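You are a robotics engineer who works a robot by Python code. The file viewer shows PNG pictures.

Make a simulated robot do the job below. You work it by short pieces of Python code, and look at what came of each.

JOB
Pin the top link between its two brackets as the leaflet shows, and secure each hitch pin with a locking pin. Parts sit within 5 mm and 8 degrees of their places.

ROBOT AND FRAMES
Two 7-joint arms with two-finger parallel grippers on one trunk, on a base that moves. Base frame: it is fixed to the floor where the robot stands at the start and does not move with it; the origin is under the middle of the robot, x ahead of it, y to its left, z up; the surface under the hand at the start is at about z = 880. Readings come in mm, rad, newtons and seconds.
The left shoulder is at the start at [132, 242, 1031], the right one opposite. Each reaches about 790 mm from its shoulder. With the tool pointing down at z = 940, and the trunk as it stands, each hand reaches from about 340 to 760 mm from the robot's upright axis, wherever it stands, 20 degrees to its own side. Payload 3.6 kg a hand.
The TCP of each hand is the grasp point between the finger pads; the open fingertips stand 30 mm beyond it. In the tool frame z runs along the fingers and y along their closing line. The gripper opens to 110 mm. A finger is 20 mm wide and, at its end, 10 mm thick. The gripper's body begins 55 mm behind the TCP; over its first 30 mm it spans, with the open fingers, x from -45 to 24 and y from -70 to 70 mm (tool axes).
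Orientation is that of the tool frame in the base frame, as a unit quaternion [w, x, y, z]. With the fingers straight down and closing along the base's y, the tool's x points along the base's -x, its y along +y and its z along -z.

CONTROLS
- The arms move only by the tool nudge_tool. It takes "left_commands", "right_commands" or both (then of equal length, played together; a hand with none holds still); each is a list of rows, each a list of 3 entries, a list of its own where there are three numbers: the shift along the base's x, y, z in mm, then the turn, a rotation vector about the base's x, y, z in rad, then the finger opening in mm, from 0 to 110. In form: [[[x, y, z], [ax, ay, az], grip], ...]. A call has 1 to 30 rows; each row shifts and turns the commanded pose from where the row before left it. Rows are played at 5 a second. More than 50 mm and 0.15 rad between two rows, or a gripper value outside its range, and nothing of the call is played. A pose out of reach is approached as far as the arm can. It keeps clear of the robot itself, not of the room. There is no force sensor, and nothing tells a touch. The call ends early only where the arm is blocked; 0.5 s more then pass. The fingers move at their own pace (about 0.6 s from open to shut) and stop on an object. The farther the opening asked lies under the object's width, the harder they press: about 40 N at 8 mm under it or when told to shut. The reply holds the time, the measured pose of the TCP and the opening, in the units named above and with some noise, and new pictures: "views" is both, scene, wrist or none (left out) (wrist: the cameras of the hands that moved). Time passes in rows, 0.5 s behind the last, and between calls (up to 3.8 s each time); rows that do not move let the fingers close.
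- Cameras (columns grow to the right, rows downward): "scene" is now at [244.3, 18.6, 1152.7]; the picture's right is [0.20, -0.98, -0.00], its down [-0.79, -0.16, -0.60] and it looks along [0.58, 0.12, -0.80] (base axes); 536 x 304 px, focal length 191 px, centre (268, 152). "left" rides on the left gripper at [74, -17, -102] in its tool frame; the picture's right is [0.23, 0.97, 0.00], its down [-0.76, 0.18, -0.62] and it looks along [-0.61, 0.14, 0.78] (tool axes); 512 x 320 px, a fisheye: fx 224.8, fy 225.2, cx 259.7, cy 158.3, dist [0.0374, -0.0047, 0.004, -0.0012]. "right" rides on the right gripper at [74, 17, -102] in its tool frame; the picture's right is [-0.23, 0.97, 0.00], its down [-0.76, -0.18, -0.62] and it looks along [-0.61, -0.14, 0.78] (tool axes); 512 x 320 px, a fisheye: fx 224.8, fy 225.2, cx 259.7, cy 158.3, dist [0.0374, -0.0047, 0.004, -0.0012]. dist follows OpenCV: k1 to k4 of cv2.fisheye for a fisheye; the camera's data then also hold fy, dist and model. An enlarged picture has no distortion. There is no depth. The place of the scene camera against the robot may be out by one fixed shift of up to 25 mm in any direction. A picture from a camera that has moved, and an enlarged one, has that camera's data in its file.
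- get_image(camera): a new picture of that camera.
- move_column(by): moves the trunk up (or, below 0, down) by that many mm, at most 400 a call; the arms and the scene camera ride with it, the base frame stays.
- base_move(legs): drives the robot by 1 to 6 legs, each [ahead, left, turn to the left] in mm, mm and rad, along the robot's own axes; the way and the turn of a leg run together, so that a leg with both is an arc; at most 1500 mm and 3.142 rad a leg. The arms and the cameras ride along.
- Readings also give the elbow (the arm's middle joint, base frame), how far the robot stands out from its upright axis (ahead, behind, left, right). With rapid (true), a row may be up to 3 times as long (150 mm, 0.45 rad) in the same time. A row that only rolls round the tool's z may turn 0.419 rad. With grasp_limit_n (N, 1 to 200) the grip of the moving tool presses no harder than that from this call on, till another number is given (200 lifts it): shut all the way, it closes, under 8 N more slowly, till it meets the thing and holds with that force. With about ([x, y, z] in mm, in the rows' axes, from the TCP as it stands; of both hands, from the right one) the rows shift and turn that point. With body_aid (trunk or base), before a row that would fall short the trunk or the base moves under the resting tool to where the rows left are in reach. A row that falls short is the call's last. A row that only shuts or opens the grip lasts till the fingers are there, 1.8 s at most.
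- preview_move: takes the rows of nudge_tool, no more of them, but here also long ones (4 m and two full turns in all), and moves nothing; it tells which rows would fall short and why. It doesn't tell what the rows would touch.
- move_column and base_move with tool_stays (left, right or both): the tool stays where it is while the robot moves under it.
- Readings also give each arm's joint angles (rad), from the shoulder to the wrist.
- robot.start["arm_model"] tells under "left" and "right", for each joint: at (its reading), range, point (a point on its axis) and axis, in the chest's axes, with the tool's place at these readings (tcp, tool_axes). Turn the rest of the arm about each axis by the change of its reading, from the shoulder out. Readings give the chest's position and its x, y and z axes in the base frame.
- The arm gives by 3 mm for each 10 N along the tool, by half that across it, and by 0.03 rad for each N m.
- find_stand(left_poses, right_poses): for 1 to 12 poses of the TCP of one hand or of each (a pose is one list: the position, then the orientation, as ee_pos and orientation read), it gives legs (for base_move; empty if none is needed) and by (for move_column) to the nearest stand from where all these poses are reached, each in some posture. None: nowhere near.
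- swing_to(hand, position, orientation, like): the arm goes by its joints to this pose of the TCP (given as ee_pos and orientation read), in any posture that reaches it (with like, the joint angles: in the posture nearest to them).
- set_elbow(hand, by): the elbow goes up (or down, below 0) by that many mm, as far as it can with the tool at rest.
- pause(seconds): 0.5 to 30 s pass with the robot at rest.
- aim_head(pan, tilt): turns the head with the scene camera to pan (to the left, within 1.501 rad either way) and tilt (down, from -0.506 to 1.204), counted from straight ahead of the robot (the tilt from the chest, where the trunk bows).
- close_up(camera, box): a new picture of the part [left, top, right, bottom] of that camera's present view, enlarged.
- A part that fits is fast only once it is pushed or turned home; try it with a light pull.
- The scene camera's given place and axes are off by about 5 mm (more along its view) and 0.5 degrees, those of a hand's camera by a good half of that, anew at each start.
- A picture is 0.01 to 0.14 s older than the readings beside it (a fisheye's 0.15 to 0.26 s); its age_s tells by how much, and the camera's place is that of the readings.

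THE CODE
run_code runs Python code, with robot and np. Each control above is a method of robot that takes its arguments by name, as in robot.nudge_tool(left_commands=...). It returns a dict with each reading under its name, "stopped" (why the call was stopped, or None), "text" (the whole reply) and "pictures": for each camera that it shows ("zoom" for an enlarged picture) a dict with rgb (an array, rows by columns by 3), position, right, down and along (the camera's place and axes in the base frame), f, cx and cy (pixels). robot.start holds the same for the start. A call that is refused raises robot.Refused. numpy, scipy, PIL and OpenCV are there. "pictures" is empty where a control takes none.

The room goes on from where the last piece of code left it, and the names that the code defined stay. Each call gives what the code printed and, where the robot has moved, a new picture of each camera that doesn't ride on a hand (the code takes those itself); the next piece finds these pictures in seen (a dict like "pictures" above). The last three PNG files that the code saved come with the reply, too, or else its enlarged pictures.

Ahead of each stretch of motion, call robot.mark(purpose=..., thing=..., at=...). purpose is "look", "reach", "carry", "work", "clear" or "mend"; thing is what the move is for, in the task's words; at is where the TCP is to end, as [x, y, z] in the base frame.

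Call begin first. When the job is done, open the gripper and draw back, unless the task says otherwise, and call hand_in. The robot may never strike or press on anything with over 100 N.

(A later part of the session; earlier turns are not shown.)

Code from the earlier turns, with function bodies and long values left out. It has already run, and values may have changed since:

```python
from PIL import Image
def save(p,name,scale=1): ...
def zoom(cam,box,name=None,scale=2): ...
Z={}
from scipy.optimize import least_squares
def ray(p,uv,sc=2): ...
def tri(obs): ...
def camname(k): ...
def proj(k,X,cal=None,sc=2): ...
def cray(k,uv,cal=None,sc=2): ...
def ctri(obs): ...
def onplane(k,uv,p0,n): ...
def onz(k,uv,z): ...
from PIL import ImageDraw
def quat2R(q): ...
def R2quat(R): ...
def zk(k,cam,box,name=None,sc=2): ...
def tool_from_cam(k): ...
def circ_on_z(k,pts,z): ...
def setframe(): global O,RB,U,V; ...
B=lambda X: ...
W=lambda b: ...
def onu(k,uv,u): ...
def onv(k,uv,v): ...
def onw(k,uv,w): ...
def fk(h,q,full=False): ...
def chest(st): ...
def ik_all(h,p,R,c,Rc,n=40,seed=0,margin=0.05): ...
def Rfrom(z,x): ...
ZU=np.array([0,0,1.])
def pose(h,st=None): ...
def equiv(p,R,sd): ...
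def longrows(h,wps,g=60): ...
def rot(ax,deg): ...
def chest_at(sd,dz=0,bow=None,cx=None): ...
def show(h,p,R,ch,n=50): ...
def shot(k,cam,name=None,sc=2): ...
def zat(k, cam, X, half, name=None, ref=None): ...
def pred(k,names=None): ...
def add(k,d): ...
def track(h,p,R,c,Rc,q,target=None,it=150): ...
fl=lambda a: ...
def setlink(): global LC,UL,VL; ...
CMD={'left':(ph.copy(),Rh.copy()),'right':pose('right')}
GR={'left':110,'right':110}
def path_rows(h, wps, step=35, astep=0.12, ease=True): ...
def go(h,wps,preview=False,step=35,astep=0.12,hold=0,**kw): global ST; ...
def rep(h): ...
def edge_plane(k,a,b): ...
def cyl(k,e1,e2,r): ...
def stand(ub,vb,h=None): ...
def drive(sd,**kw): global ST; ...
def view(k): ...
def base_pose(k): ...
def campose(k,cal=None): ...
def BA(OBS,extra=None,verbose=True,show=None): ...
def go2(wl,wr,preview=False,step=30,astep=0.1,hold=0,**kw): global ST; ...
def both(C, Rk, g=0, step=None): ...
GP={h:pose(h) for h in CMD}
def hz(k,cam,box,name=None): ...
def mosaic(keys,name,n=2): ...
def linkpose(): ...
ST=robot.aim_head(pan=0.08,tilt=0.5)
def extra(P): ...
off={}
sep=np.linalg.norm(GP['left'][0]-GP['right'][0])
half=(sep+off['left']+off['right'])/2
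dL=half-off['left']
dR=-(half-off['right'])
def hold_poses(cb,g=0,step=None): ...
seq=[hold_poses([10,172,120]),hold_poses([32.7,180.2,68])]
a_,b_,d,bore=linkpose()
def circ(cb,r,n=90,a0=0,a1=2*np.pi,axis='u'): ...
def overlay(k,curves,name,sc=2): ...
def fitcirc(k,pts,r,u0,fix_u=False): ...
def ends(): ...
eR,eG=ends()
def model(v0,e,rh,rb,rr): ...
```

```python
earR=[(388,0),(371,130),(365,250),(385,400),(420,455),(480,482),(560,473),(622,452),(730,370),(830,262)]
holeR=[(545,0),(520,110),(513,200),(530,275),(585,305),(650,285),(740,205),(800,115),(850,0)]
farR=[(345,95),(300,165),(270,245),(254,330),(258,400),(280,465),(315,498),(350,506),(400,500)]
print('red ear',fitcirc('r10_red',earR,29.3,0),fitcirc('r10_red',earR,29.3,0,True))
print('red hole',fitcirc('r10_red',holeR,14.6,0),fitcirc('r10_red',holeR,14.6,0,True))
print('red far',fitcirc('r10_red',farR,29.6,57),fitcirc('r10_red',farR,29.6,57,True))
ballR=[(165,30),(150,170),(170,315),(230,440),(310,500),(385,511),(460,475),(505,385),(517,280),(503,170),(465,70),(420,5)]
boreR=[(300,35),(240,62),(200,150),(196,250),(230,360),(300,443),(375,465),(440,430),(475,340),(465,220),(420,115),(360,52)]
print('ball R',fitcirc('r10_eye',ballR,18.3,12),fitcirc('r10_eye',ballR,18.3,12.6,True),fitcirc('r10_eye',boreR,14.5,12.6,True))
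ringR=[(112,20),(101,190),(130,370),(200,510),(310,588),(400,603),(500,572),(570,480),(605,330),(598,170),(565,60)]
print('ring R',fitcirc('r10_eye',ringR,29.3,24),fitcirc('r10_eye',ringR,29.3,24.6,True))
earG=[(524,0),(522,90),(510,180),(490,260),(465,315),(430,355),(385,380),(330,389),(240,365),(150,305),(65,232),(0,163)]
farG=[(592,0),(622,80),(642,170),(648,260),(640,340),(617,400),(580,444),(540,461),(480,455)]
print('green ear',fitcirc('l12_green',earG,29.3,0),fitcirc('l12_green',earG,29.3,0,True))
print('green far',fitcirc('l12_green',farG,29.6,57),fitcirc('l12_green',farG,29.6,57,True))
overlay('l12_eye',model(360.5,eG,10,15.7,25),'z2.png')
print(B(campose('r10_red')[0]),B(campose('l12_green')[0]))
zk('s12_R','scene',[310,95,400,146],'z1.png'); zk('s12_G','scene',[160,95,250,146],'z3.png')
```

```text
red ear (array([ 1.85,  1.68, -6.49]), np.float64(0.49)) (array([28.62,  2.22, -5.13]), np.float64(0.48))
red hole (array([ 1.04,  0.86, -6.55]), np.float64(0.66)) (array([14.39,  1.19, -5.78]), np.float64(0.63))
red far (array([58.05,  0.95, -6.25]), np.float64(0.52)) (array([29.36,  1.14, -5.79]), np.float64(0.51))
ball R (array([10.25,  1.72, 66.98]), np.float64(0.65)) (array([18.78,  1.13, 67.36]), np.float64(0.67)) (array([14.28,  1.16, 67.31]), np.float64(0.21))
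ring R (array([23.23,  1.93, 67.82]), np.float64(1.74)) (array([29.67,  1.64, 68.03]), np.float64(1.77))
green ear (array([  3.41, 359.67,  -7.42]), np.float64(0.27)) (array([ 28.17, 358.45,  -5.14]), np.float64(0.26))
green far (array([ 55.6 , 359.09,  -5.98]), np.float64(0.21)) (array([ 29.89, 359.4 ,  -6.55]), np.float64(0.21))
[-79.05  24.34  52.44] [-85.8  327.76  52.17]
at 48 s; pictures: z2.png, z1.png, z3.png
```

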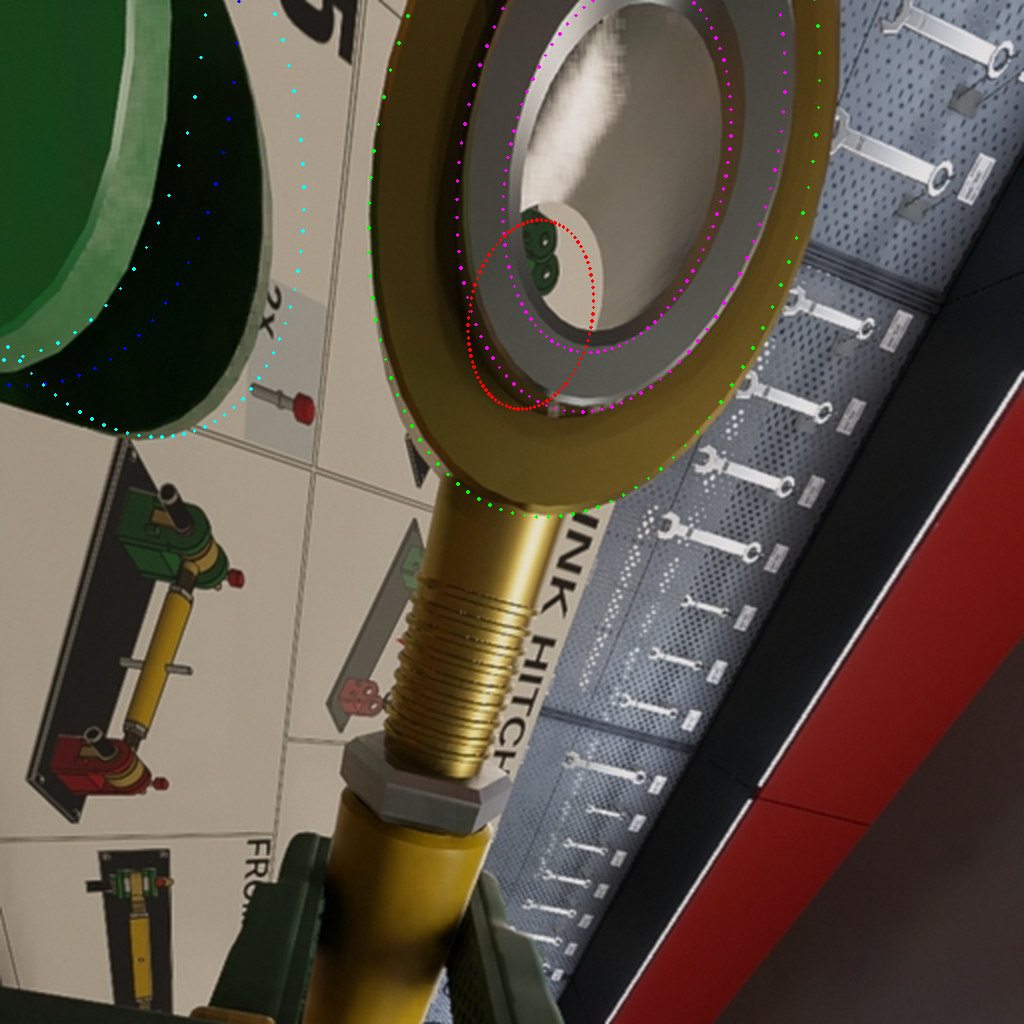

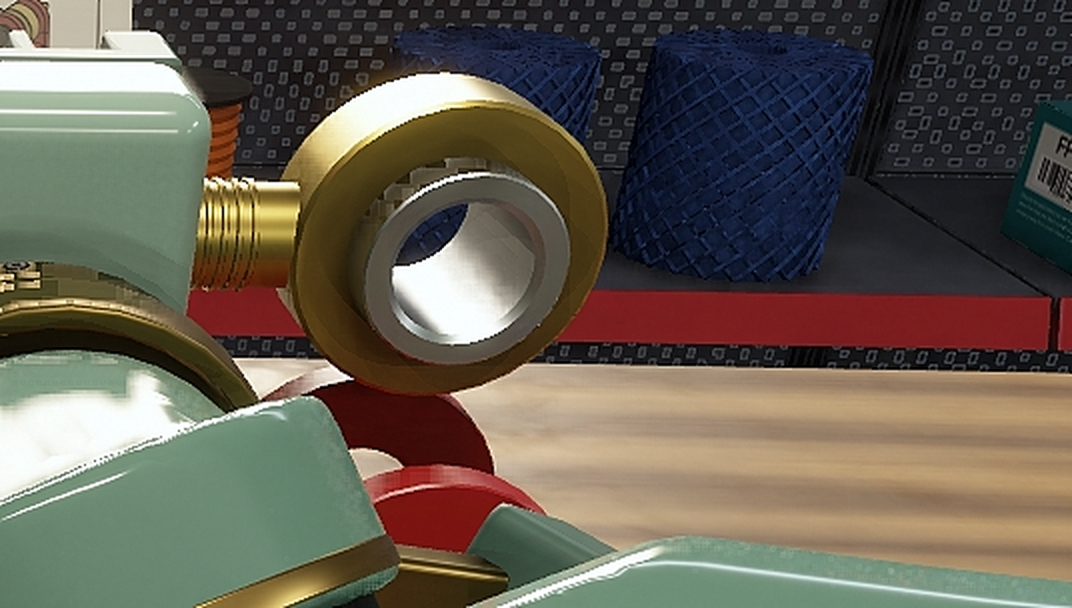

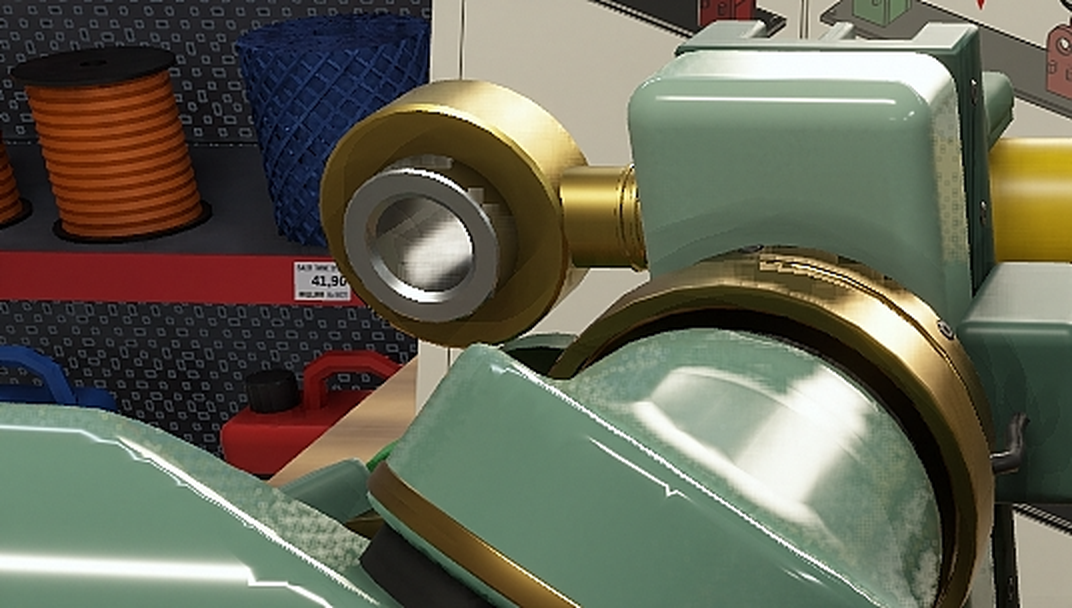

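```python
print('ball R',fitcirc('s12_R',[(480,172),(540,190),(571,245),(555,310),(500,355),(445,362),(385,335),(364,280),(385,215),(430,181)],18.8,12,True))
print('ball G',fitcirc('s12_G',[(410,169),(465,195),(497,250),(485,300),(438,322),(380,305),(345,255),(348,200),(375,176)],15.5,9,True))
print('near ear',[onu('s12_R',p,0) for p in ((370,502),(400,487),(435,483),(470,489),(500,502))])
print('far ear',[onu('s12_R',p,57) for p in ((295,395),(350,381),(420,386),(470,415),(493,460))])
print(ST['text'])
for h in CMD:
    c,Rc=chest(ST); x,R=fk(h,ST[h+'_joint angles']); print(B(c+Rc@x),B(pose(h)[0]))
for k in ('r10_red','l12_green'):
    h='left' if k[0]=='l' else 'right'; p_,R_=pose(h); print(R_.T@(Z[k]['position']-p_), R_.T@np.stack([Z[k]['right'],Z[k]['down'],Z[k]['along']],1))
```

```text
ball R (array([19.12,  1.2 , 68.96]), np.float64(0.69))
ball G (array([ 15.99, 361.23,  68.12]), np.float64(0.29))
near ear [array([-0.  , 14.8 , 25.41]), array([-0.  ,  9.67, 28.74]), array([-0.  ,  3.22, 29.75]), array([ 0.  , -3.6 , 28.66]), array([-0.  , -9.77, 26.07])]
far ear [array([57.  , 16.54, 25.42]), array([57.  ,  5.43, 28.9 ]), array([57.  , -9.48, 28.08]), array([ 57.  , -21.2 ,  21.64]), array([ 57.  , -28.07,  11.24])]
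time_s: 48.1
left_ee_pos: [404.0, 448.9, 1048.1]
left_orientation: [0.456, 0.458, 0.54, 0.54]
left_grip_width: 32.4
left_joint angles: [2.187, 0.559, -1.894, 1.817, 0.536, -1.424, 0.634]
left_elbow: [42.0, 643.4, 1107.2]
right_ee_pos: [433.5, 291.2, 1047.9]
right_orientation: [0.542, -0.54, 0.456, -0.454]
right_grip_width: 32.4
right_joint angles: [1.955, 0.29, -1.6, 1.625, 0.525, -1.58, 0.483]
right_elbow: [193.5, -28.6, 1054.7]
left joints allow a turn about the tool's z of: [4.189, -4.363]
right joints allow a turn about the tool's z of: [3.84, -4.189]
trunk travel left (down, up): [-151.0, 612.0]
robot x, y, heading: [-286.7, 199.9, 0.162]
stands out: [757.0, 304.0, 453.0, 360.0]
chest position: [-173.7, 220.1, 1037.5]
chest axes: [[0.9366, 0.1552, -0.3141], [-0.1636, 0.9865, -0.0002], [0.3099, 0.0516, 0.9494]]
head pan, tilt: [0.08, 0.499]
[ 19.67 255.98  67.83] [ 18.67 255.94  67.3 ]
[21.18 96.32 67.81] [20.82 95.52 67.1 ]
[  72.66   16.48 -101.96] [[-0.23 -0.76 -0.61]
 [ 0.97 -0.18 -0.14]
 [-0.   -0.62  0.78]]
[  74.75  -16.15 -102.52] [[ 0.23 -0.76 -0.61]
 [ 0.97  0.18  0.14]
 [ 0.   -0.62  0.78]]
at 48 s; pictures: none, as the robot has not moved
```

```python
def settle(t=0.5):
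    global ST
    ST=robot.pause(seconds=t)
settle(); rep('left'); rep('right')
eR,eG=ends(); print(eR,eG)
hz('r11_red','right',[190,0,480,40]); hz('l13_green','left',[60,0,350,40])
overlay('r11_red',model(0,eR,13.3,19,30),'z1.png'); overlay('l13_green',model(360.5,eG,10,15.7,25),'z2.png')
```

```text
left t 48.6 p [ 404.4  449.8 1049. ] B [ 19.22 256.76  68.2 ] err [-1.01  0.07  0.2 ] rot [ 0.22  0.13 -0.3 ] grip 32.4 
   q [2.187, 0.56, -1.894, 1.819, 0.539, -1.426, 0.63] elbow [-302.  511.  124.]
right t 48.6 p [ 432.8  293.3 1048.2] B [20.49 97.71 67.4 ] err [ 0.11  1.03 -0.6 ] rot [0.22 0.13 0.16] grip 32.4 
   q [1.955, 0.29, -1.599, 1.625, 0.527, -1.58, 0.483] elbow [-271. -173.   72.]
[33.76  0.99 66.89] [ 30.89 360.58  68.7 ]
at 49 s; pictures: scene, z1.png, z2.png
```

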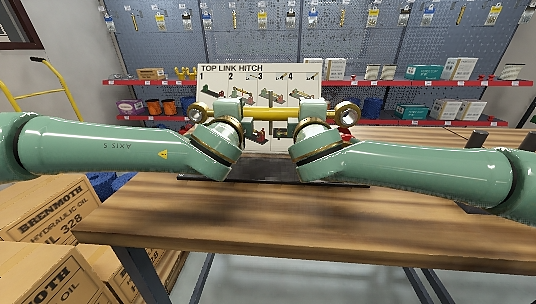

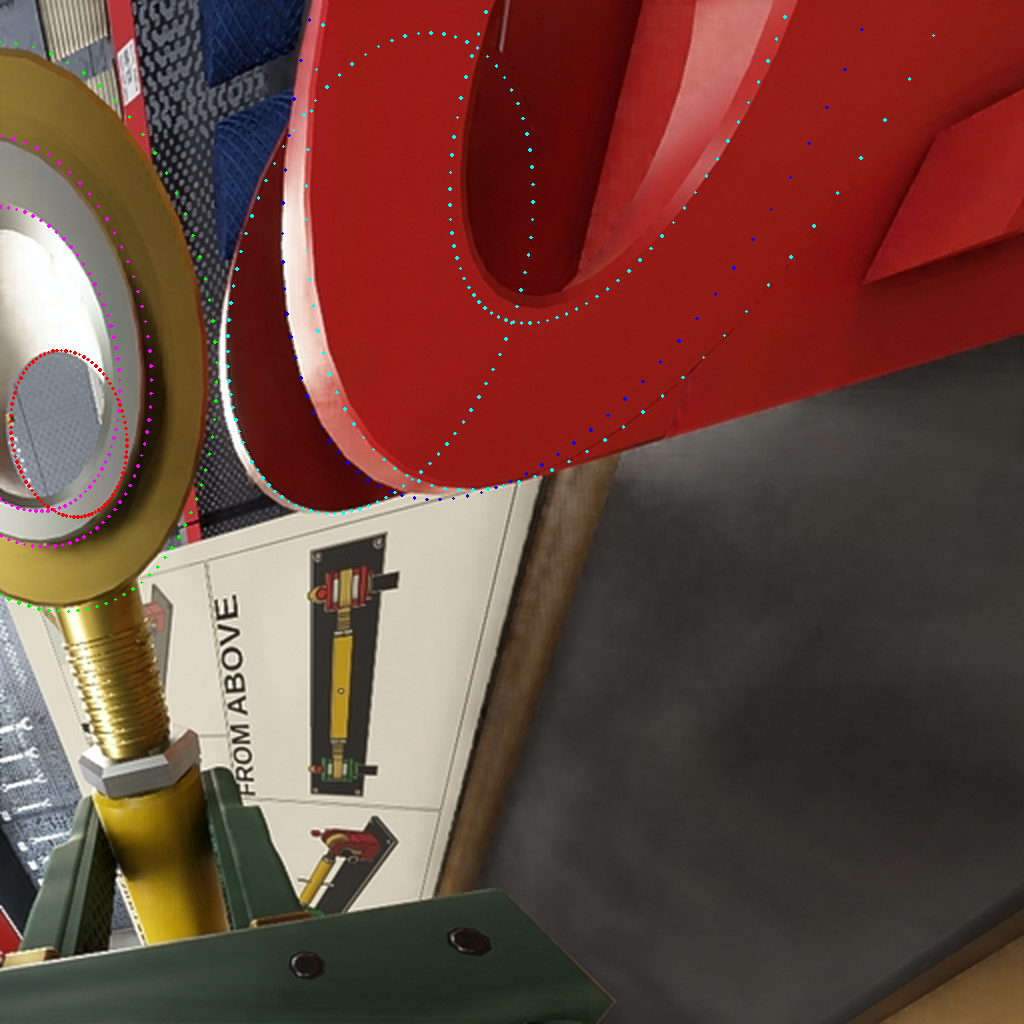

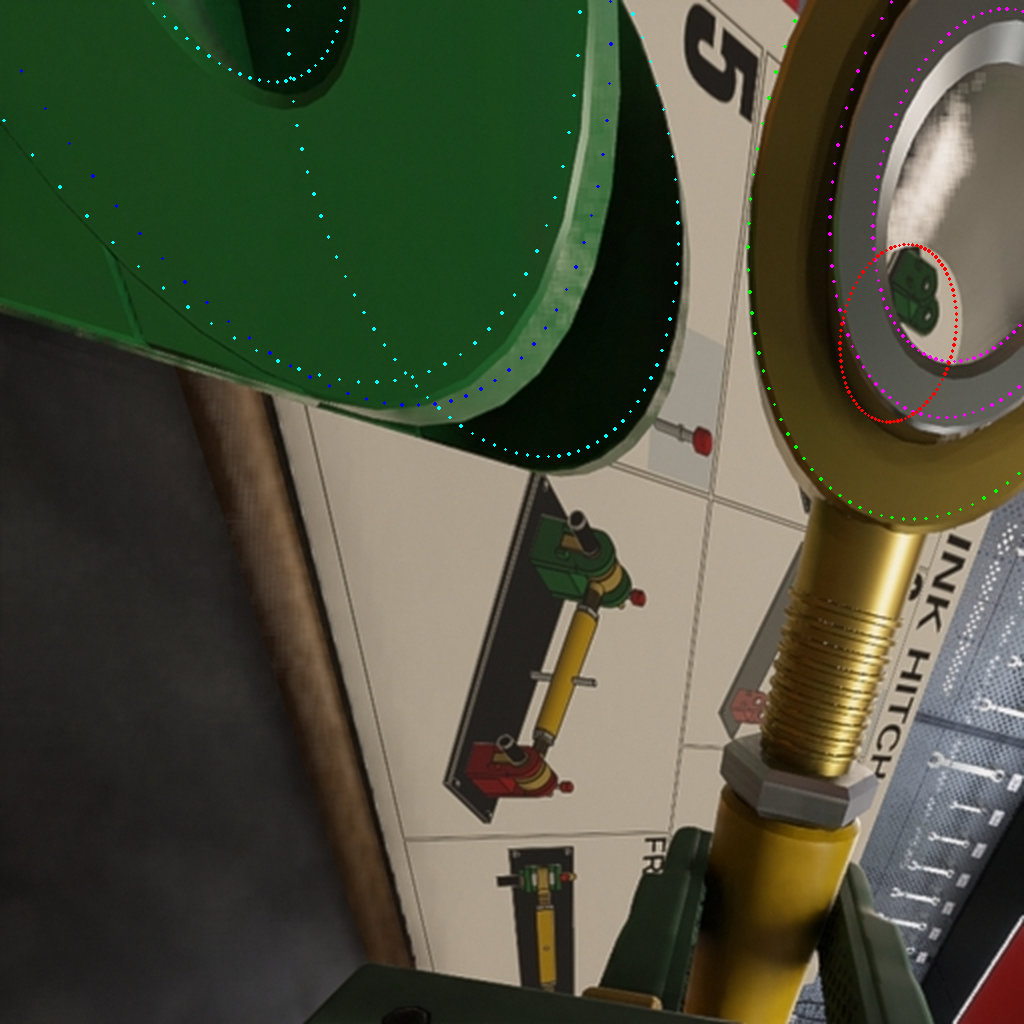

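```python
from scipy.ndimage import gaussian_filter, map_coordinates
def edgefit(k,cb,r,rng=1.6,arcs=None,fix_u=False,axis='u',n=120,thr=4,ret=False,sign=0):
    # finds the strongest colour edge near a modelled circle and fits the circle's place (or radius)
    img=np.stack([gaussian_filter(Z[k]['rgb'][...,c].astype(float),0.8) for c in range(3)],-1); H,Wd=img.shape[:2]
    cb=np.array(cb,float); pts=[]
    A=np.linspace(0,360,n,endpoint=False)
    for a in A:
        if arcs and not any((a-lo)%360<=(hi-lo)%360 for lo,hi in arcs): continue
        e=np.array([0,np.cos(np.radians(a)),np.sin(np.radians(a))]); rs=np.linspace(r-rng,r+rng,41)
        uv=proj(k,np.array([W(cb+e*q) for q in rs]),sc=1)
        if uv.min()<2 or uv[:,0].max()>Wd-3 or uv[:,1].max()>H-3: continue
        v=np.stack([map_coordinates(img[...,c],[uv[:,1],uv[:,0]],order=1) for c in range(3)],1)
        g=np.linalg.norm(np.gradient(v,axis=0),axis=1)/np.maximum(np.linalg.norm(np.gradient(uv,axis=0),axis=1),1e-3)
        i=g.argmax()
        if g[i]>thr and 0<i<40: pts.append((uv[i]+.5)*2-.5)
    def f(x):
        u=cb[0] if fix_u else x[0]; rr=x[0] if fix_u else r
        Q=np.array([onu(k,p,u) for p in pts]); return np.hypot(Q[:,1]-x[1],Q[:,2]-x[2])-rr
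    s=least_squares(f,[r if fix_u else cb[0],cb[1],cb[2]],loss='soft_l1',f_scale=0.15)
    return s.x,len(pts),round(float(np.median(np.abs(s.fun))),2)
earR=[(325,0),(311,130),(312,250),(335,390),(370,452),(440,488),(520,480),(600,445),(690,372),(745,318)]
holeR=[(480,0),(460,110),(458,200),(480,278),(535,308),(595,290),(680,205),(745,115),(797,0)]
farR=[(280,135),(250,200),(232,280),(226,360),(238,430),(262,480),(300,507),(340,511),(385,502)]
for nm,k,pts,r_,u_ in (('red ear','r11_red',earR,29.3,0),('red hole','r11_red',holeR,14.6,0),('red far','r11_red',farR,29.6,57)):
    print(nm,fitcirc(k,pts,r_,u_),fitcirc(k,pts,r_,u_,True))
earG=[(588,0),(586,90),(575,180),(553,260),(527,320),(490,368),(440,400),(385,409),(300,388),(210,335),(110,247),(0,118)]
farG=[(625,0),(655,80),(676,170),(682,260),(673,340),(648,410),(610,453),(565,470),(510,463)]
for nm,k,pts,r_,u_ in (('green ear','l13_green',earG,29.3,0),('green far','l13_green',farG,29.6,57)):
    print(nm,fitcirc(k,pts,r_,u_),fitcirc(k,pts,r_,u_,True))
Z['r11_eye']=dict(Z['r10_eye']); Z['l13_eye']=dict(Z['l12_eye'])
for a_,b_ in (('r11_eye','r11_red'),('l13_eye','l13_green')):
    for f_ in ('position','right','down','along'): Z[a_][f_]=Z[b_][f_]
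print('ball R',fitcirc('r11_eye',ballR,18.7,12),fitcirc('r11_eye',boreR,14.3,12),fitcirc('r11_eye',boreR,14.3,12,True))
ballG=[(515,5),(480,100),(466,200),(480,310),(520,380),(580,406),(660,380),(735,295),(780,180),(795,60)]
boreG=[(600,10),(545,70),(513,160),(512,240),(545,320),(595,346),(660,320),(715,250),(743,150),(735,50)]
print('ball G',fitcirc('l13_eye',ballG,15.6,9),fitcirc('l13_eye',ballG,15.6,9,True),fitcirc('l13_eye',boreG,11.1,9),fitcirc('l13_eye',boreG,11.1,9,True))
```

```text
red ear (array([-1.09,  0.23,  0.5 ]), np.float64(0.44)) (array([29.69, -0.08, -0.21]), np.float64(0.44))
red hole (array([-1.77, -0.93,  0.74]), np.float64(0.35)) (array([14.92, -1.48, -0.43]), np.float64(0.37))
red far (array([52.39, -0.04,  1.05]), np.float64(0.53)) (array([30.62, -0.86, -0.74]), np.float64(0.54))
green ear (array([  0.74, 358.55,   0.65]), np.float64(0.21)) (array([ 29.04, 358.27,   1.11]), np.float64(0.21))
green far (array([ 55.86, 358.6 ,   1.09]), np.float64(0.22)) (array([ 29.83, 358.85,   0.67]), np.float64(0.23))
ball R (array([11.08,  0.55, 67.87]), np.float64(0.67)) (array([11.62,  0.45, 67.91]), np.float64(0.21)) (array([14.36,  0.35, 67.97]), np.float64(0.21))
ball G (array([  7.96, 358.92,  69.72]), np.float64(0.13)) (array([ 15.77, 359.27,  69.9 ]), np.float64(0.13)) (array([  8.42, 359.14,  69.96]), np.float64(0.57)) (array([ 11.16, 359.33,  70.05]), np.float64(0.57))
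at 49 s; pictures: none, as the robot has not moved
```

```python
def rel(h,db,drot=None,g=None,step=None):
    p,R=CMD[h]; w=(p+RB@np.array(db,float),R if drot is None else drot@R,GR[h] if g is None else g)
    return w if step is None else w+(step,)
yaw=rot(ZU,-0.7)
cl=np.array([1.2,-0.7,-0.3]); cr=np.array([-0.75,-0.7,0.3])
go2([rel('left',cl+[0,0,-12],rot(ZU,-0.2),step=6),rel('left',cl+[0,0,-42],rot(ZU,-0.2),step=5)],[rel('right',cr+[0,0,-12],rot(ZU,-0.2),step=6),rel('right',cr+[0,0,-42],rot(ZU,-0.2),step=5)],hold=2)
eR,eG=ends(); print(eR,eG)
hz('r12_red','right',[130,0,420,40]); hz('l14_green','left',[110,0,400,40])
overlay('r12_red',model(0,eR,13.3,19,30),'z1.png'); overlay('l14_green',model(359.5,eG,10,15.7,25),'z2.png')
```

```text
left t 50.9 p [ 405.7  451.6 1008.6] B [ 20.81 258.31  27.8 ] err [-1.01  2.35  2.1 ] rot [-2.13 -1.39 -0.16] grip 33.0 
   q [2.086, 0.55, -1.911, 1.803, 0.417, -1.457, 0.747] elbow [-295.  511.   98.]
right t 50.9 p [ 432.   294.2 1019.2] B [19.85 98.73 38.4 ] err [-0.07  2.75 12.1 ] rot [-2.25 -2.66 -0.28] grip 33.1 
   q [1.909, 0.279, -1.656, 1.614, 0.433, -1.599, 0.52] elbow [-267. -173.   54.]
[31.76  2.64 45.43] [ 33.93 361.4   20.99]
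at 51 s; pictures: scene, z1.png, z2.png
```

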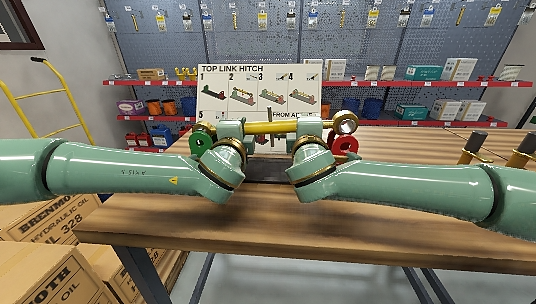

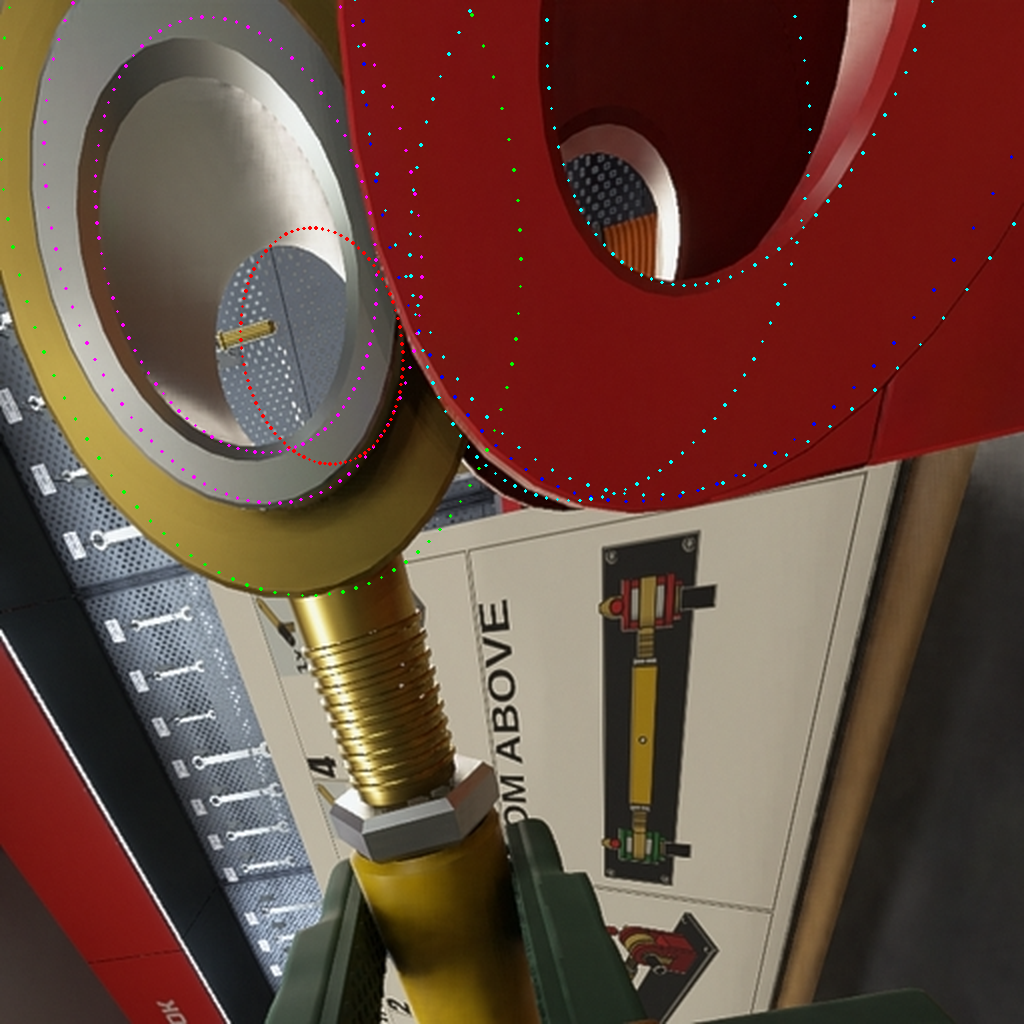

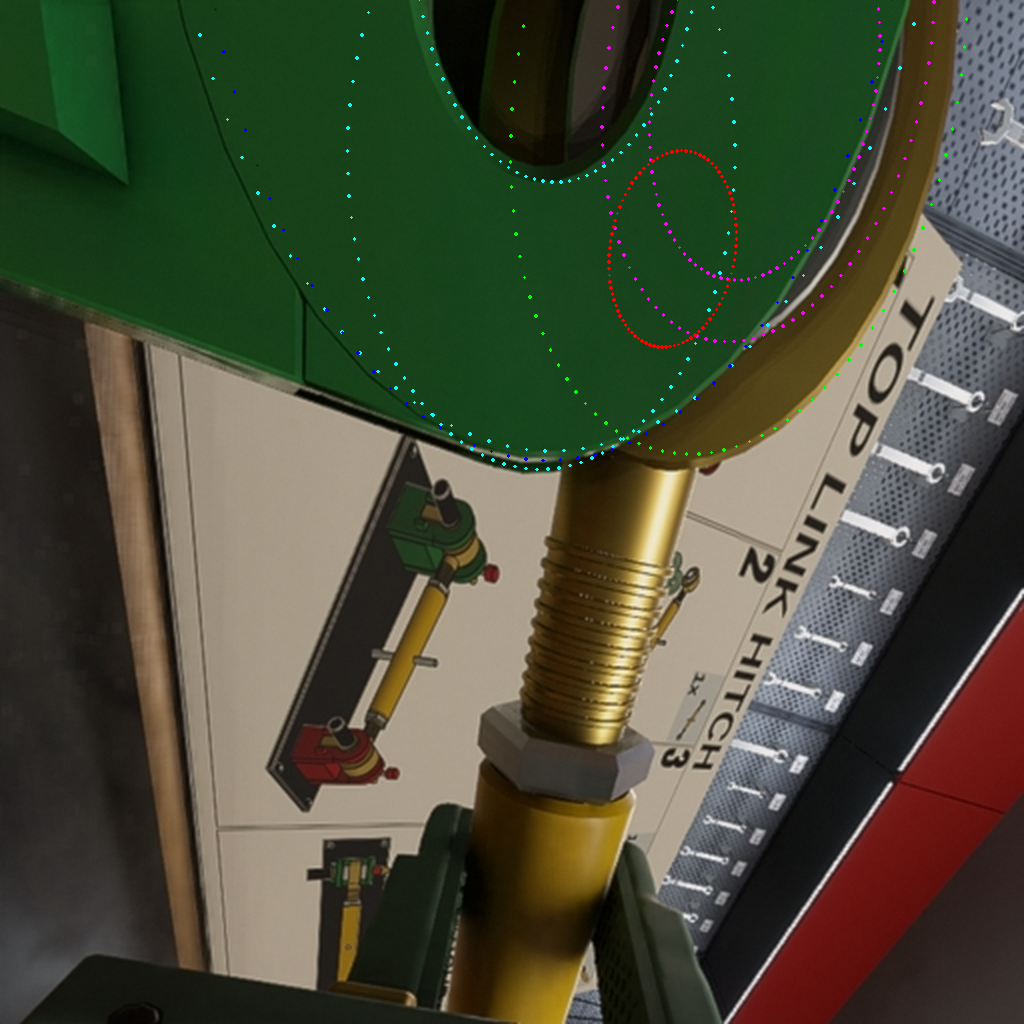

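```python
ballR2=[(75,0),(40,80),(32,170),(55,300),(110,415),(190,490),(260,507),(330,478),(375,420),(395,350)]
boreR2=[(185,37),(120,70),(82,150),(80,230),(115,340),(180,430),(250,460),(310,435),(350,360),(356,280),(330,180),(280,90),(235,48)]
earR2=[(348,0),(356,110),(378,230),(420,355),(490,450),(570,500),(640,511),(720,498),(800,460),(880,388),(960,300),(1022,205)]
holeR2=[(540,0),(541,100),(560,180),(600,250),(670,294),(740,280),(810,220),(870,130),(920,0)]
print('ball',fitcirc('r12_red',ballR2,18.7,11),fitcirc('r12_red',boreR2,14.3,11),fitcirc('r12_red',boreR2,14.3,11,True))
print('ear',fitcirc('r12_red',earR2,29.5,0),fitcirc('r12_red',holeR2,14.6,0),fitcirc('r12_red',holeR2,14.6,0,True))
farhole=[(560,130),(610,110),(660,140),(690,210),(688,270)]
print(B(campose('r12_red')[0]))
zk('s13_R','scene',[305,105,395,160],'z1.png'); zk('s13_G','scene',[160,110,250,161],'z3.png')
```

```text
ball (array([10.18,  2.99, 47.7 ]), np.float64(0.21)) (array([11.19,  2.63, 47.93]), np.float64(0.41)) (array([14.27,  2.68, 47.89]), np.float64(0.4))
ear (array([0.41, 1.38, 0.97]), np.float64(0.24)) (array([0.99, 0.21, 0.46]), np.float64(0.31)) (array([14.42,  0.54,  0.76]), np.float64(0.3))
[-80.72  26.33  25.54]
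at 51 s; pictures: z1.png, z3.png
```

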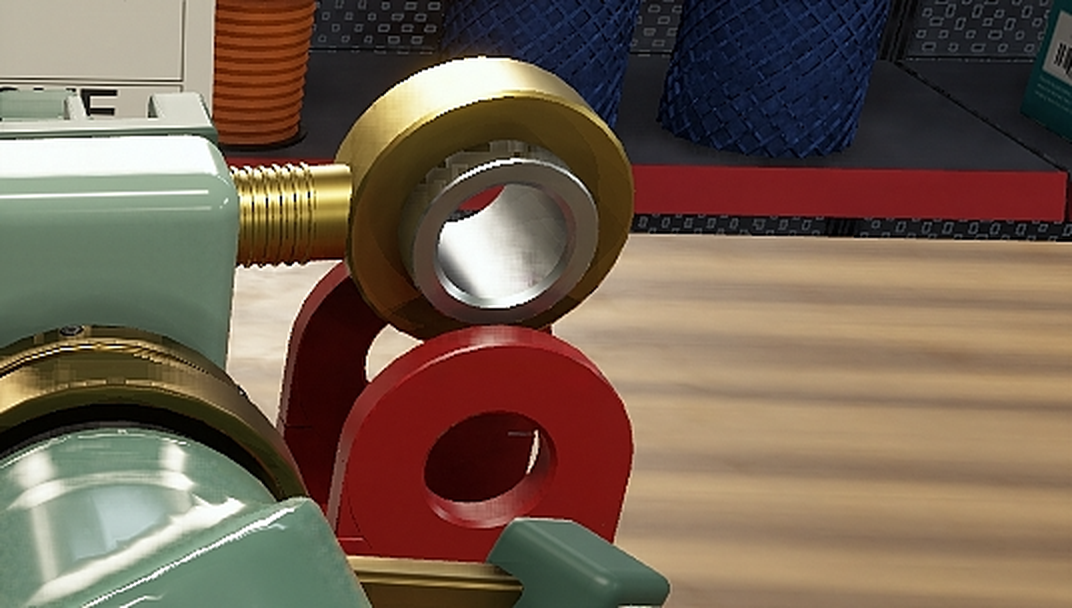

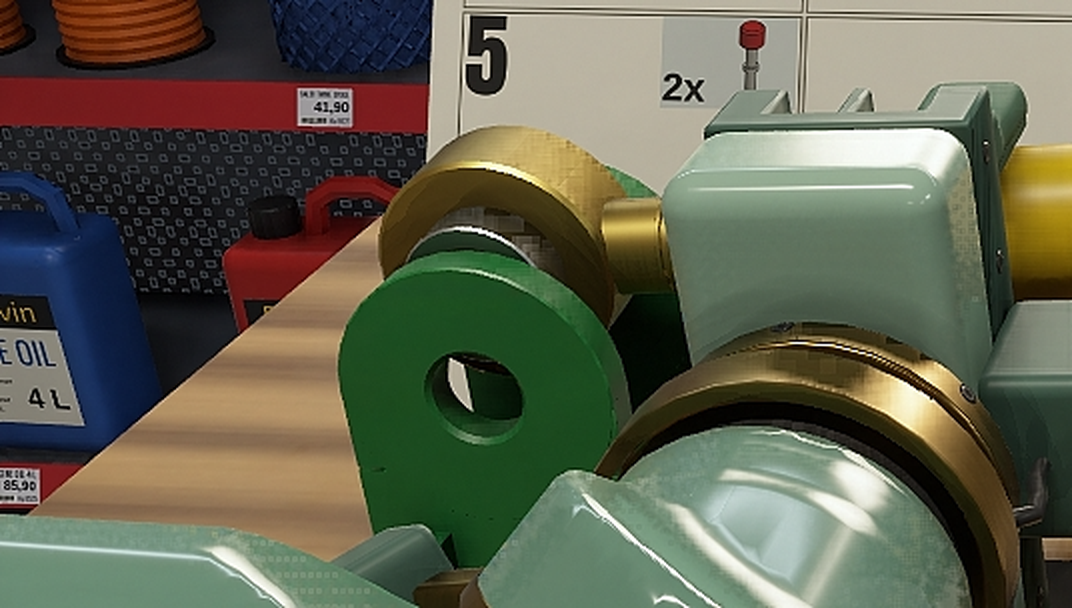

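```python
for nm,pts,r_,u_ in (('bore near',[(200,75),(140,100),(103,170),(100,240),(130,340),(190,420),(250,445),(270,110),(320,190)],12.9,12),
  ('bore far',[(218,340),(230,290),(255,255),(285,245),(320,255),(345,280),(222,390),(250,440)],12.9,53),
  ('far hole front',[(562,145),(610,124),(650,150),(675,205),(678,270)],13.2,58),('far hole back',[(562,165),(600,152),(640,178),(657,225),(657,275)],13.2,66)):
    print(nm,fitcirc('r12_red',pts,r_,u_),fitcirc('r12_red',pts,r_,u_,True))
zk('s13_R2','scene',[328,122,362,141],'z1.png')
print([onu('s13_R',p,0) for p in ((500,347),(490,410),(490,527))],[onu('s13_R',p,10) for p in ((500,325),(490,324),(515,158))])
print('thickness',onv('l0_red',(345,385),-30),onv('l1_red',(320,430),-30),onv('l1_red',(336,390),-30),onv('l1_red',(246,596),-30),onv('l1_red',(232,625),-30))
print([onw('l1_red',p,-88.3) for p in ((336,390),(320,430),(246,596),(232,625))],[onw('r0_red',p,-88.3) for p in ((243,462),(240,492),(226,615),(223,637))])
```

```text
bore near (array([13.  ,  2.44, 48.19]), np.float64(0.24)) (array([12.76,  2.7 , 47.95]), np.float64(0.24))
bore far (array([50.08,  4.07, 49.21]), np.float64(0.36)) (array([13.18,  3.56, 49.75]), np.float64(0.37))
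far hole front (array([51.09,  2.98,  3.  ]), np.float64(0.28)) (array([13.85,  1.72,  1.78]), np.float64(0.3))
far hole back (array([76.81, -1.89, -0.5 ]), np.float64(0.07)) (array([12.29,  0.04,  1.28]), np.float64(0.07))
[array([ 0.  ,  2.39, 28.56]), array([ 0.  ,  1.79, 13.89]), array([  0.  ,  -3.34, -14.46])] [array([10.  , -0.2 , 29.41]), array([10.  ,  1.93, 29.58]), array([10.  ,  3.6 , 66.65])]
thickness [  9.31 -30.   -79.59] [ 10.27 -30.   -86.41] [  0.21 -30.   -87.06] [ 56.57 -30.   -86.73] [ 65.53 -30.   -87.25]
[array([  0.64, -29.22, -88.3 ]), array([ 10.96, -28.81, -88.3 ]), array([ 57.31, -29.01, -88.3 ]), array([ 66.04, -29.34, -88.3 ])] [array([  0.7 , -28.98, -88.3 ]), array([ 11.08, -28.96, -88.3 ]), array([ 56.86, -29.4 , -88.3 ]), array([ 65.62, -29.65, -88.3 ])]
at 51 s; pictures: z1.png
```

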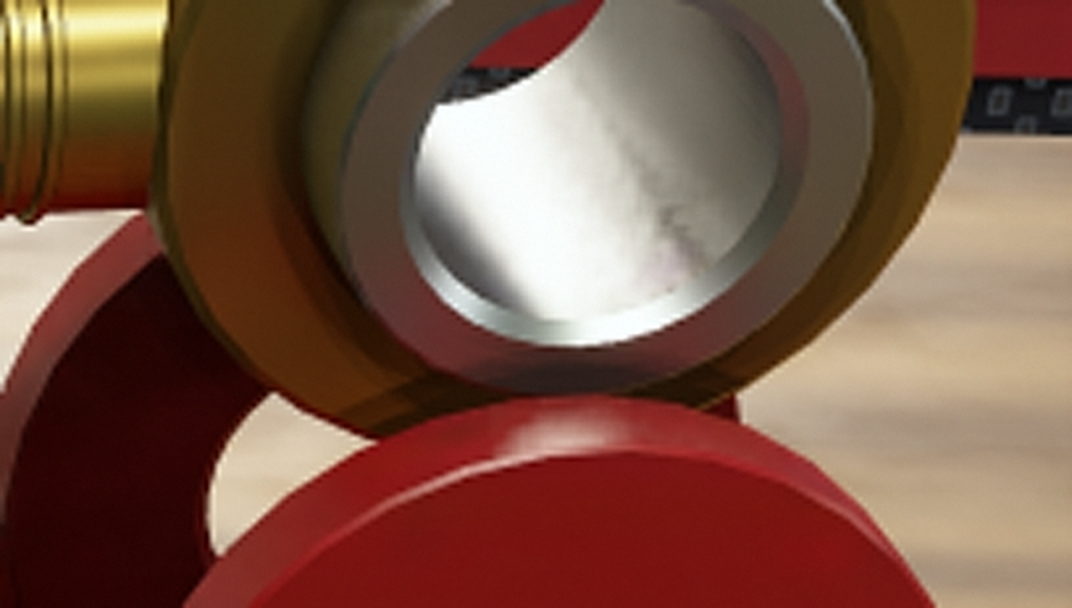

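```python
robot.mark(purpose='mend',thing='top link',at=fl(W([21,256,36])))
go2([rel('left',[0,0,19],step=6.5),rel('left',[0.5,-0.5,19],step=6),rel('left',[0.5,-0.5,13],step=3)],[rel('right',[0,0,19],step=6.5),rel('right',[1.45,-0.5,19],step=6),rel('right',[1.45,-0.5,13],step=3)],hold=2)
eR,eG=ends(); print(eR,eG)
zk('s14_R','scene',[305,105,395,160],'z1.png')
```

```text
left t 52.6 p [ 404.6  449.6 1021.2] B [ 19.38 256.53  40.4 ] err [-2.69  0.76  1.7 ] rot [-0.82 -0.47 -0.05] grip 32.6 
   q [2.114, 0.553, -1.895, 1.808, 0.464, -1.449, 0.691] elbow [-293.  509.  105.]
right t 52.6 p [ 432.   293.3 1025.9] B [19.7  97.84 45.1 ] err [-1.58  2.09  5.8 ] rot [-1.11 -1.19 -0.16] grip 32.5 
   q [1.911, 0.284, -1.628, 1.621, 0.463, -1.593, 0.51] elbow [-268. -173.   57.]
[32.39  0.97 48.27] [ 31.67 360.4   37.3 ]
at 53 s; pictures: scene, z1.png
```

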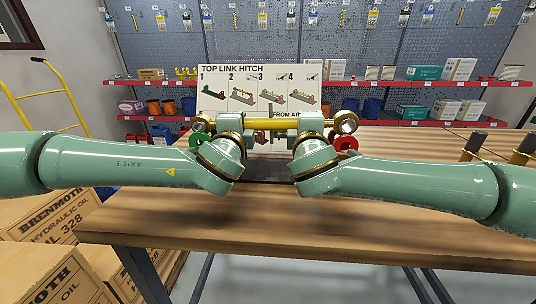

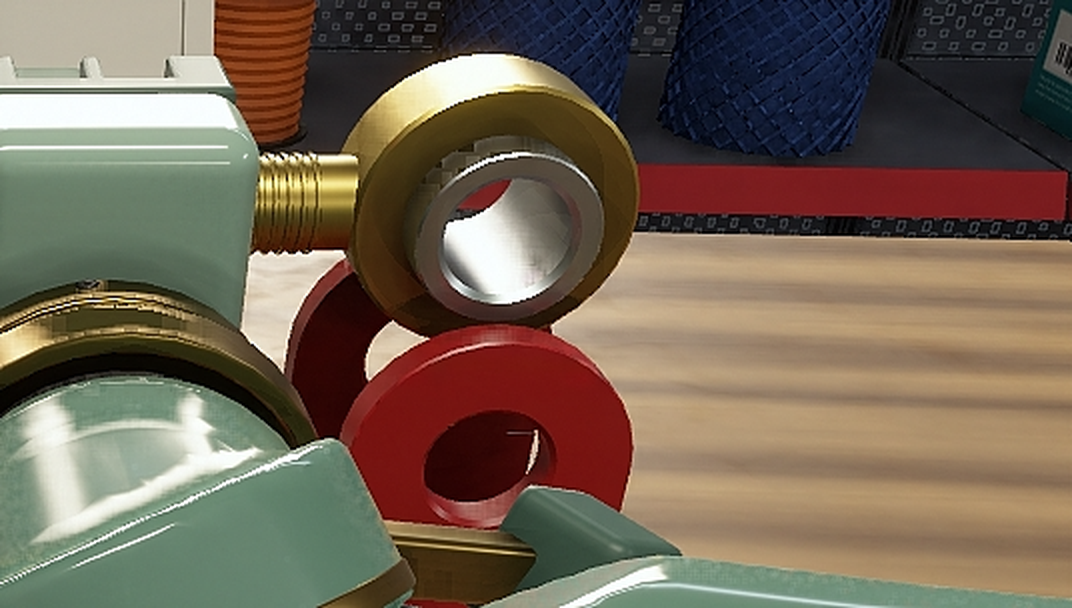

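```python
hz('r13_red','right',[120,0,420,20]); zk('s14_R2','scene',[300,110,388,160])
save(Z['r13_red'],'z1.png',2)
im=Image.fromarray(Z['s14_R2']['rgb'][:,130:400].astype(np.uint8)).resize((270*4,304*4),Image.BICUBIC); im.save('z2.png')
for k in ('s14_R2','r13_red'):
    print(k)
    print(' bore chamfer',edgefit(k,[11,1.5,48.5],14.3,rng=0.8,fix_u=True))
    print(' ball outer',edgefit(k,[11,1.5,48.5],18.8,rng=1.2,fix_u=True))
    print(' hole chamfer',edgefit(k,[0,0.3,0.3],14.5,rng=1.0,fix_u=True))
    print(' ear',edgefit(k,[0,0.3,0.3],29.5,rng=1.2,fix_u=True,arcs=[(0,180)]))
```

```text
s14_R2
 bore chamfer (array([14.51,  1.14, 48.28]), 65, 0.08)
 ball outer (array([18.91,  1.04, 48.47]), 119, 0.19)
 hole chamfer (array([14.29, -0.18, -0.31]), 60, 0.12)
 ear (array([30.25, -0.28, -1.19]), 57, 0.18)
r13_red
 bore chamfer (array([14.01,  1.23, 48.34]), 91, 0.25)
 ball outer (array([18.56,  1.15, 47.66]), 98, 0.07)
 hole chamfer (array([14.44,  0.02, -0.61]), 40, 0.02)
 ear (array([28.02,  1.94,  1.94]), 36, 0.1)
at 53 s; pictures: z1.png, z2.png
```

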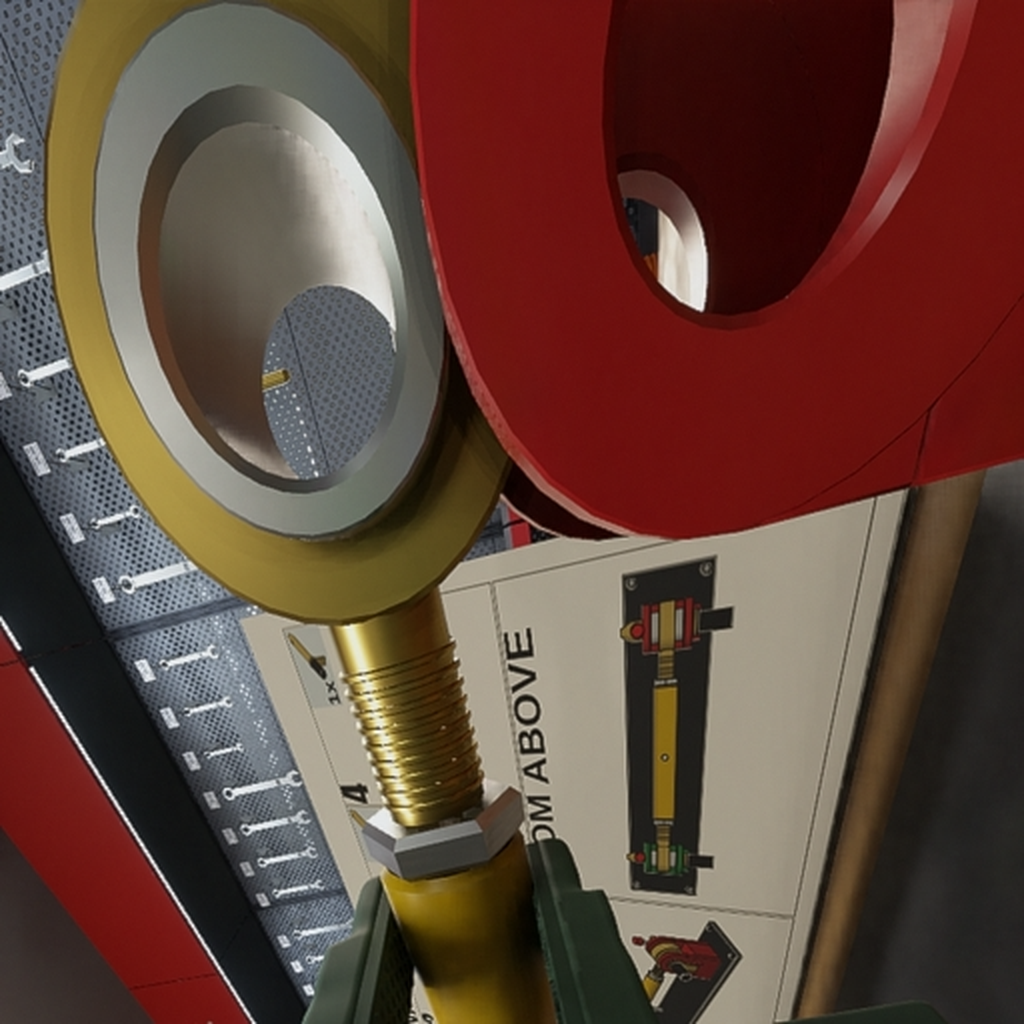

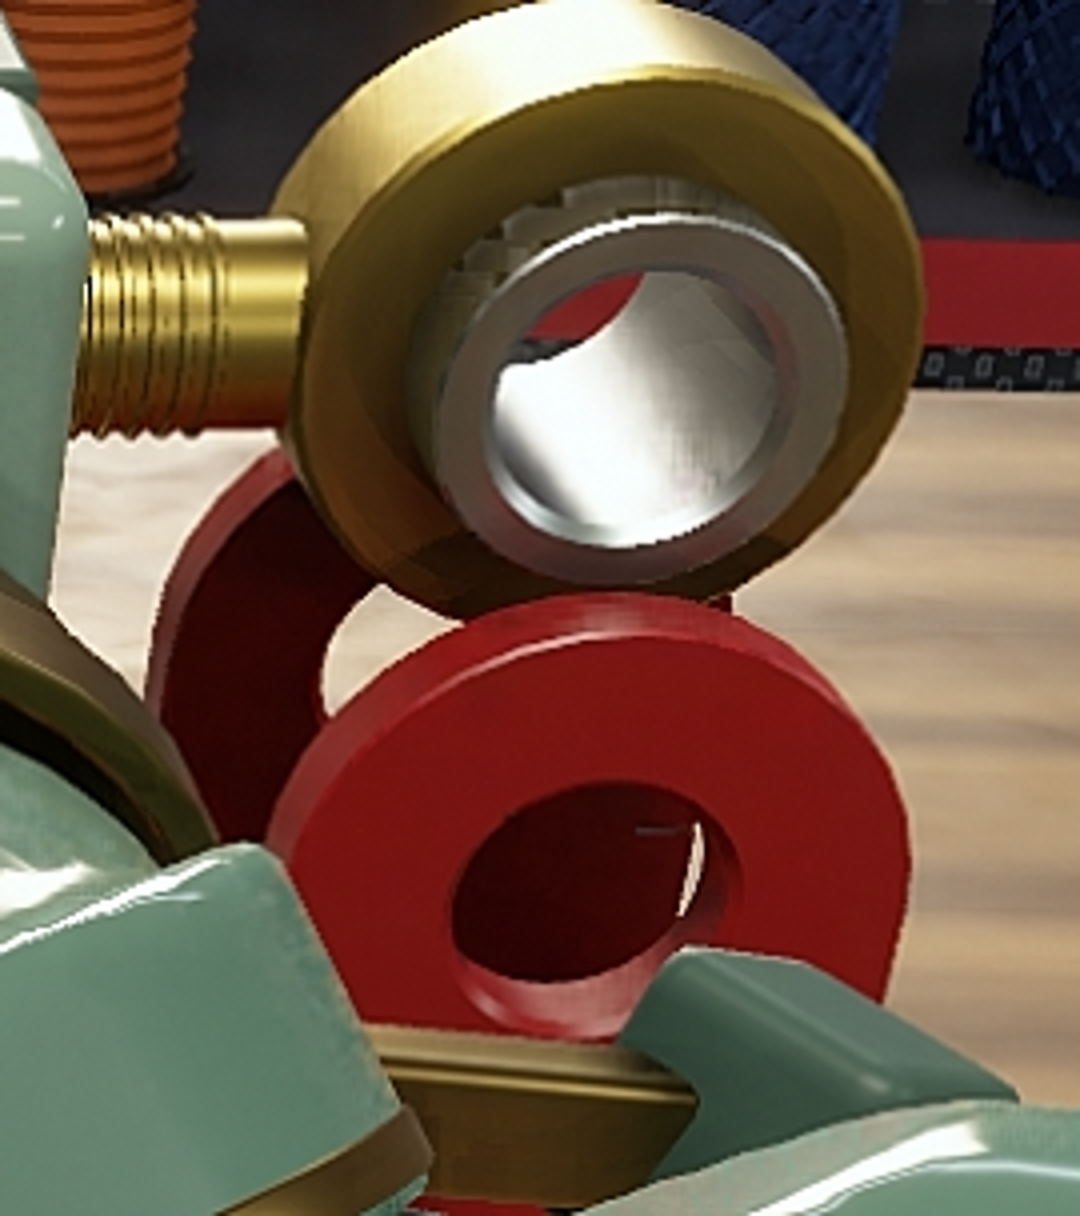

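```python
Rt=rot(U,-1.7)
go2([rel('left',[0,0,3.2],Rt,step=4),rel('left',[-1.0,-0.3,3.2],Rt,step=4),rel('left',[-1.0,-0.3,3.2],Rt,step=4),rel('left',[-1.0,-0.3,-1],step=4)],
    [rel('right',[0,0,8],Rt,step=4),rel('right',[-2.6,-0.3,8],Rt,step=4),rel('right',[-2.6,-0.3,8],Rt,step=4),rel('right',[-2.6,-0.3,-1],step=2.5)],hold=2)
eR,eG=ends(); print(eR,eG)
zk('s15_R','scene',[300,110,388,160],'z1.png')
```

```text
left t 55.4 p [ 404.3  447.5 1019.5] B [ 18.73 254.51  38.7 ] err [-2.05 -0.87  1.  ] rot [-0.18  0.04 -0.28] grip 32.8 
   q [2.122, 0.559, -1.901, 1.826, 0.473, -1.454, 0.679] elbow [-298.  512.  107.]
right t 55.4 p [ 430.   290.2 1019.6] B [17.2  95.13 38.8 ] err [-1.07 -0.27  0.5 ] rot [-0.1  -0.12 -0.34] grip 32.5 
   q [1.909, 0.29, -1.628, 1.641, 0.483, -1.618, 0.532] elbow [-269. -176.   54.]
[28.77 -1.51 38.9 ] [ 32.22 358.08  38.59]
at 55 s; pictures: scene, z1.png
```

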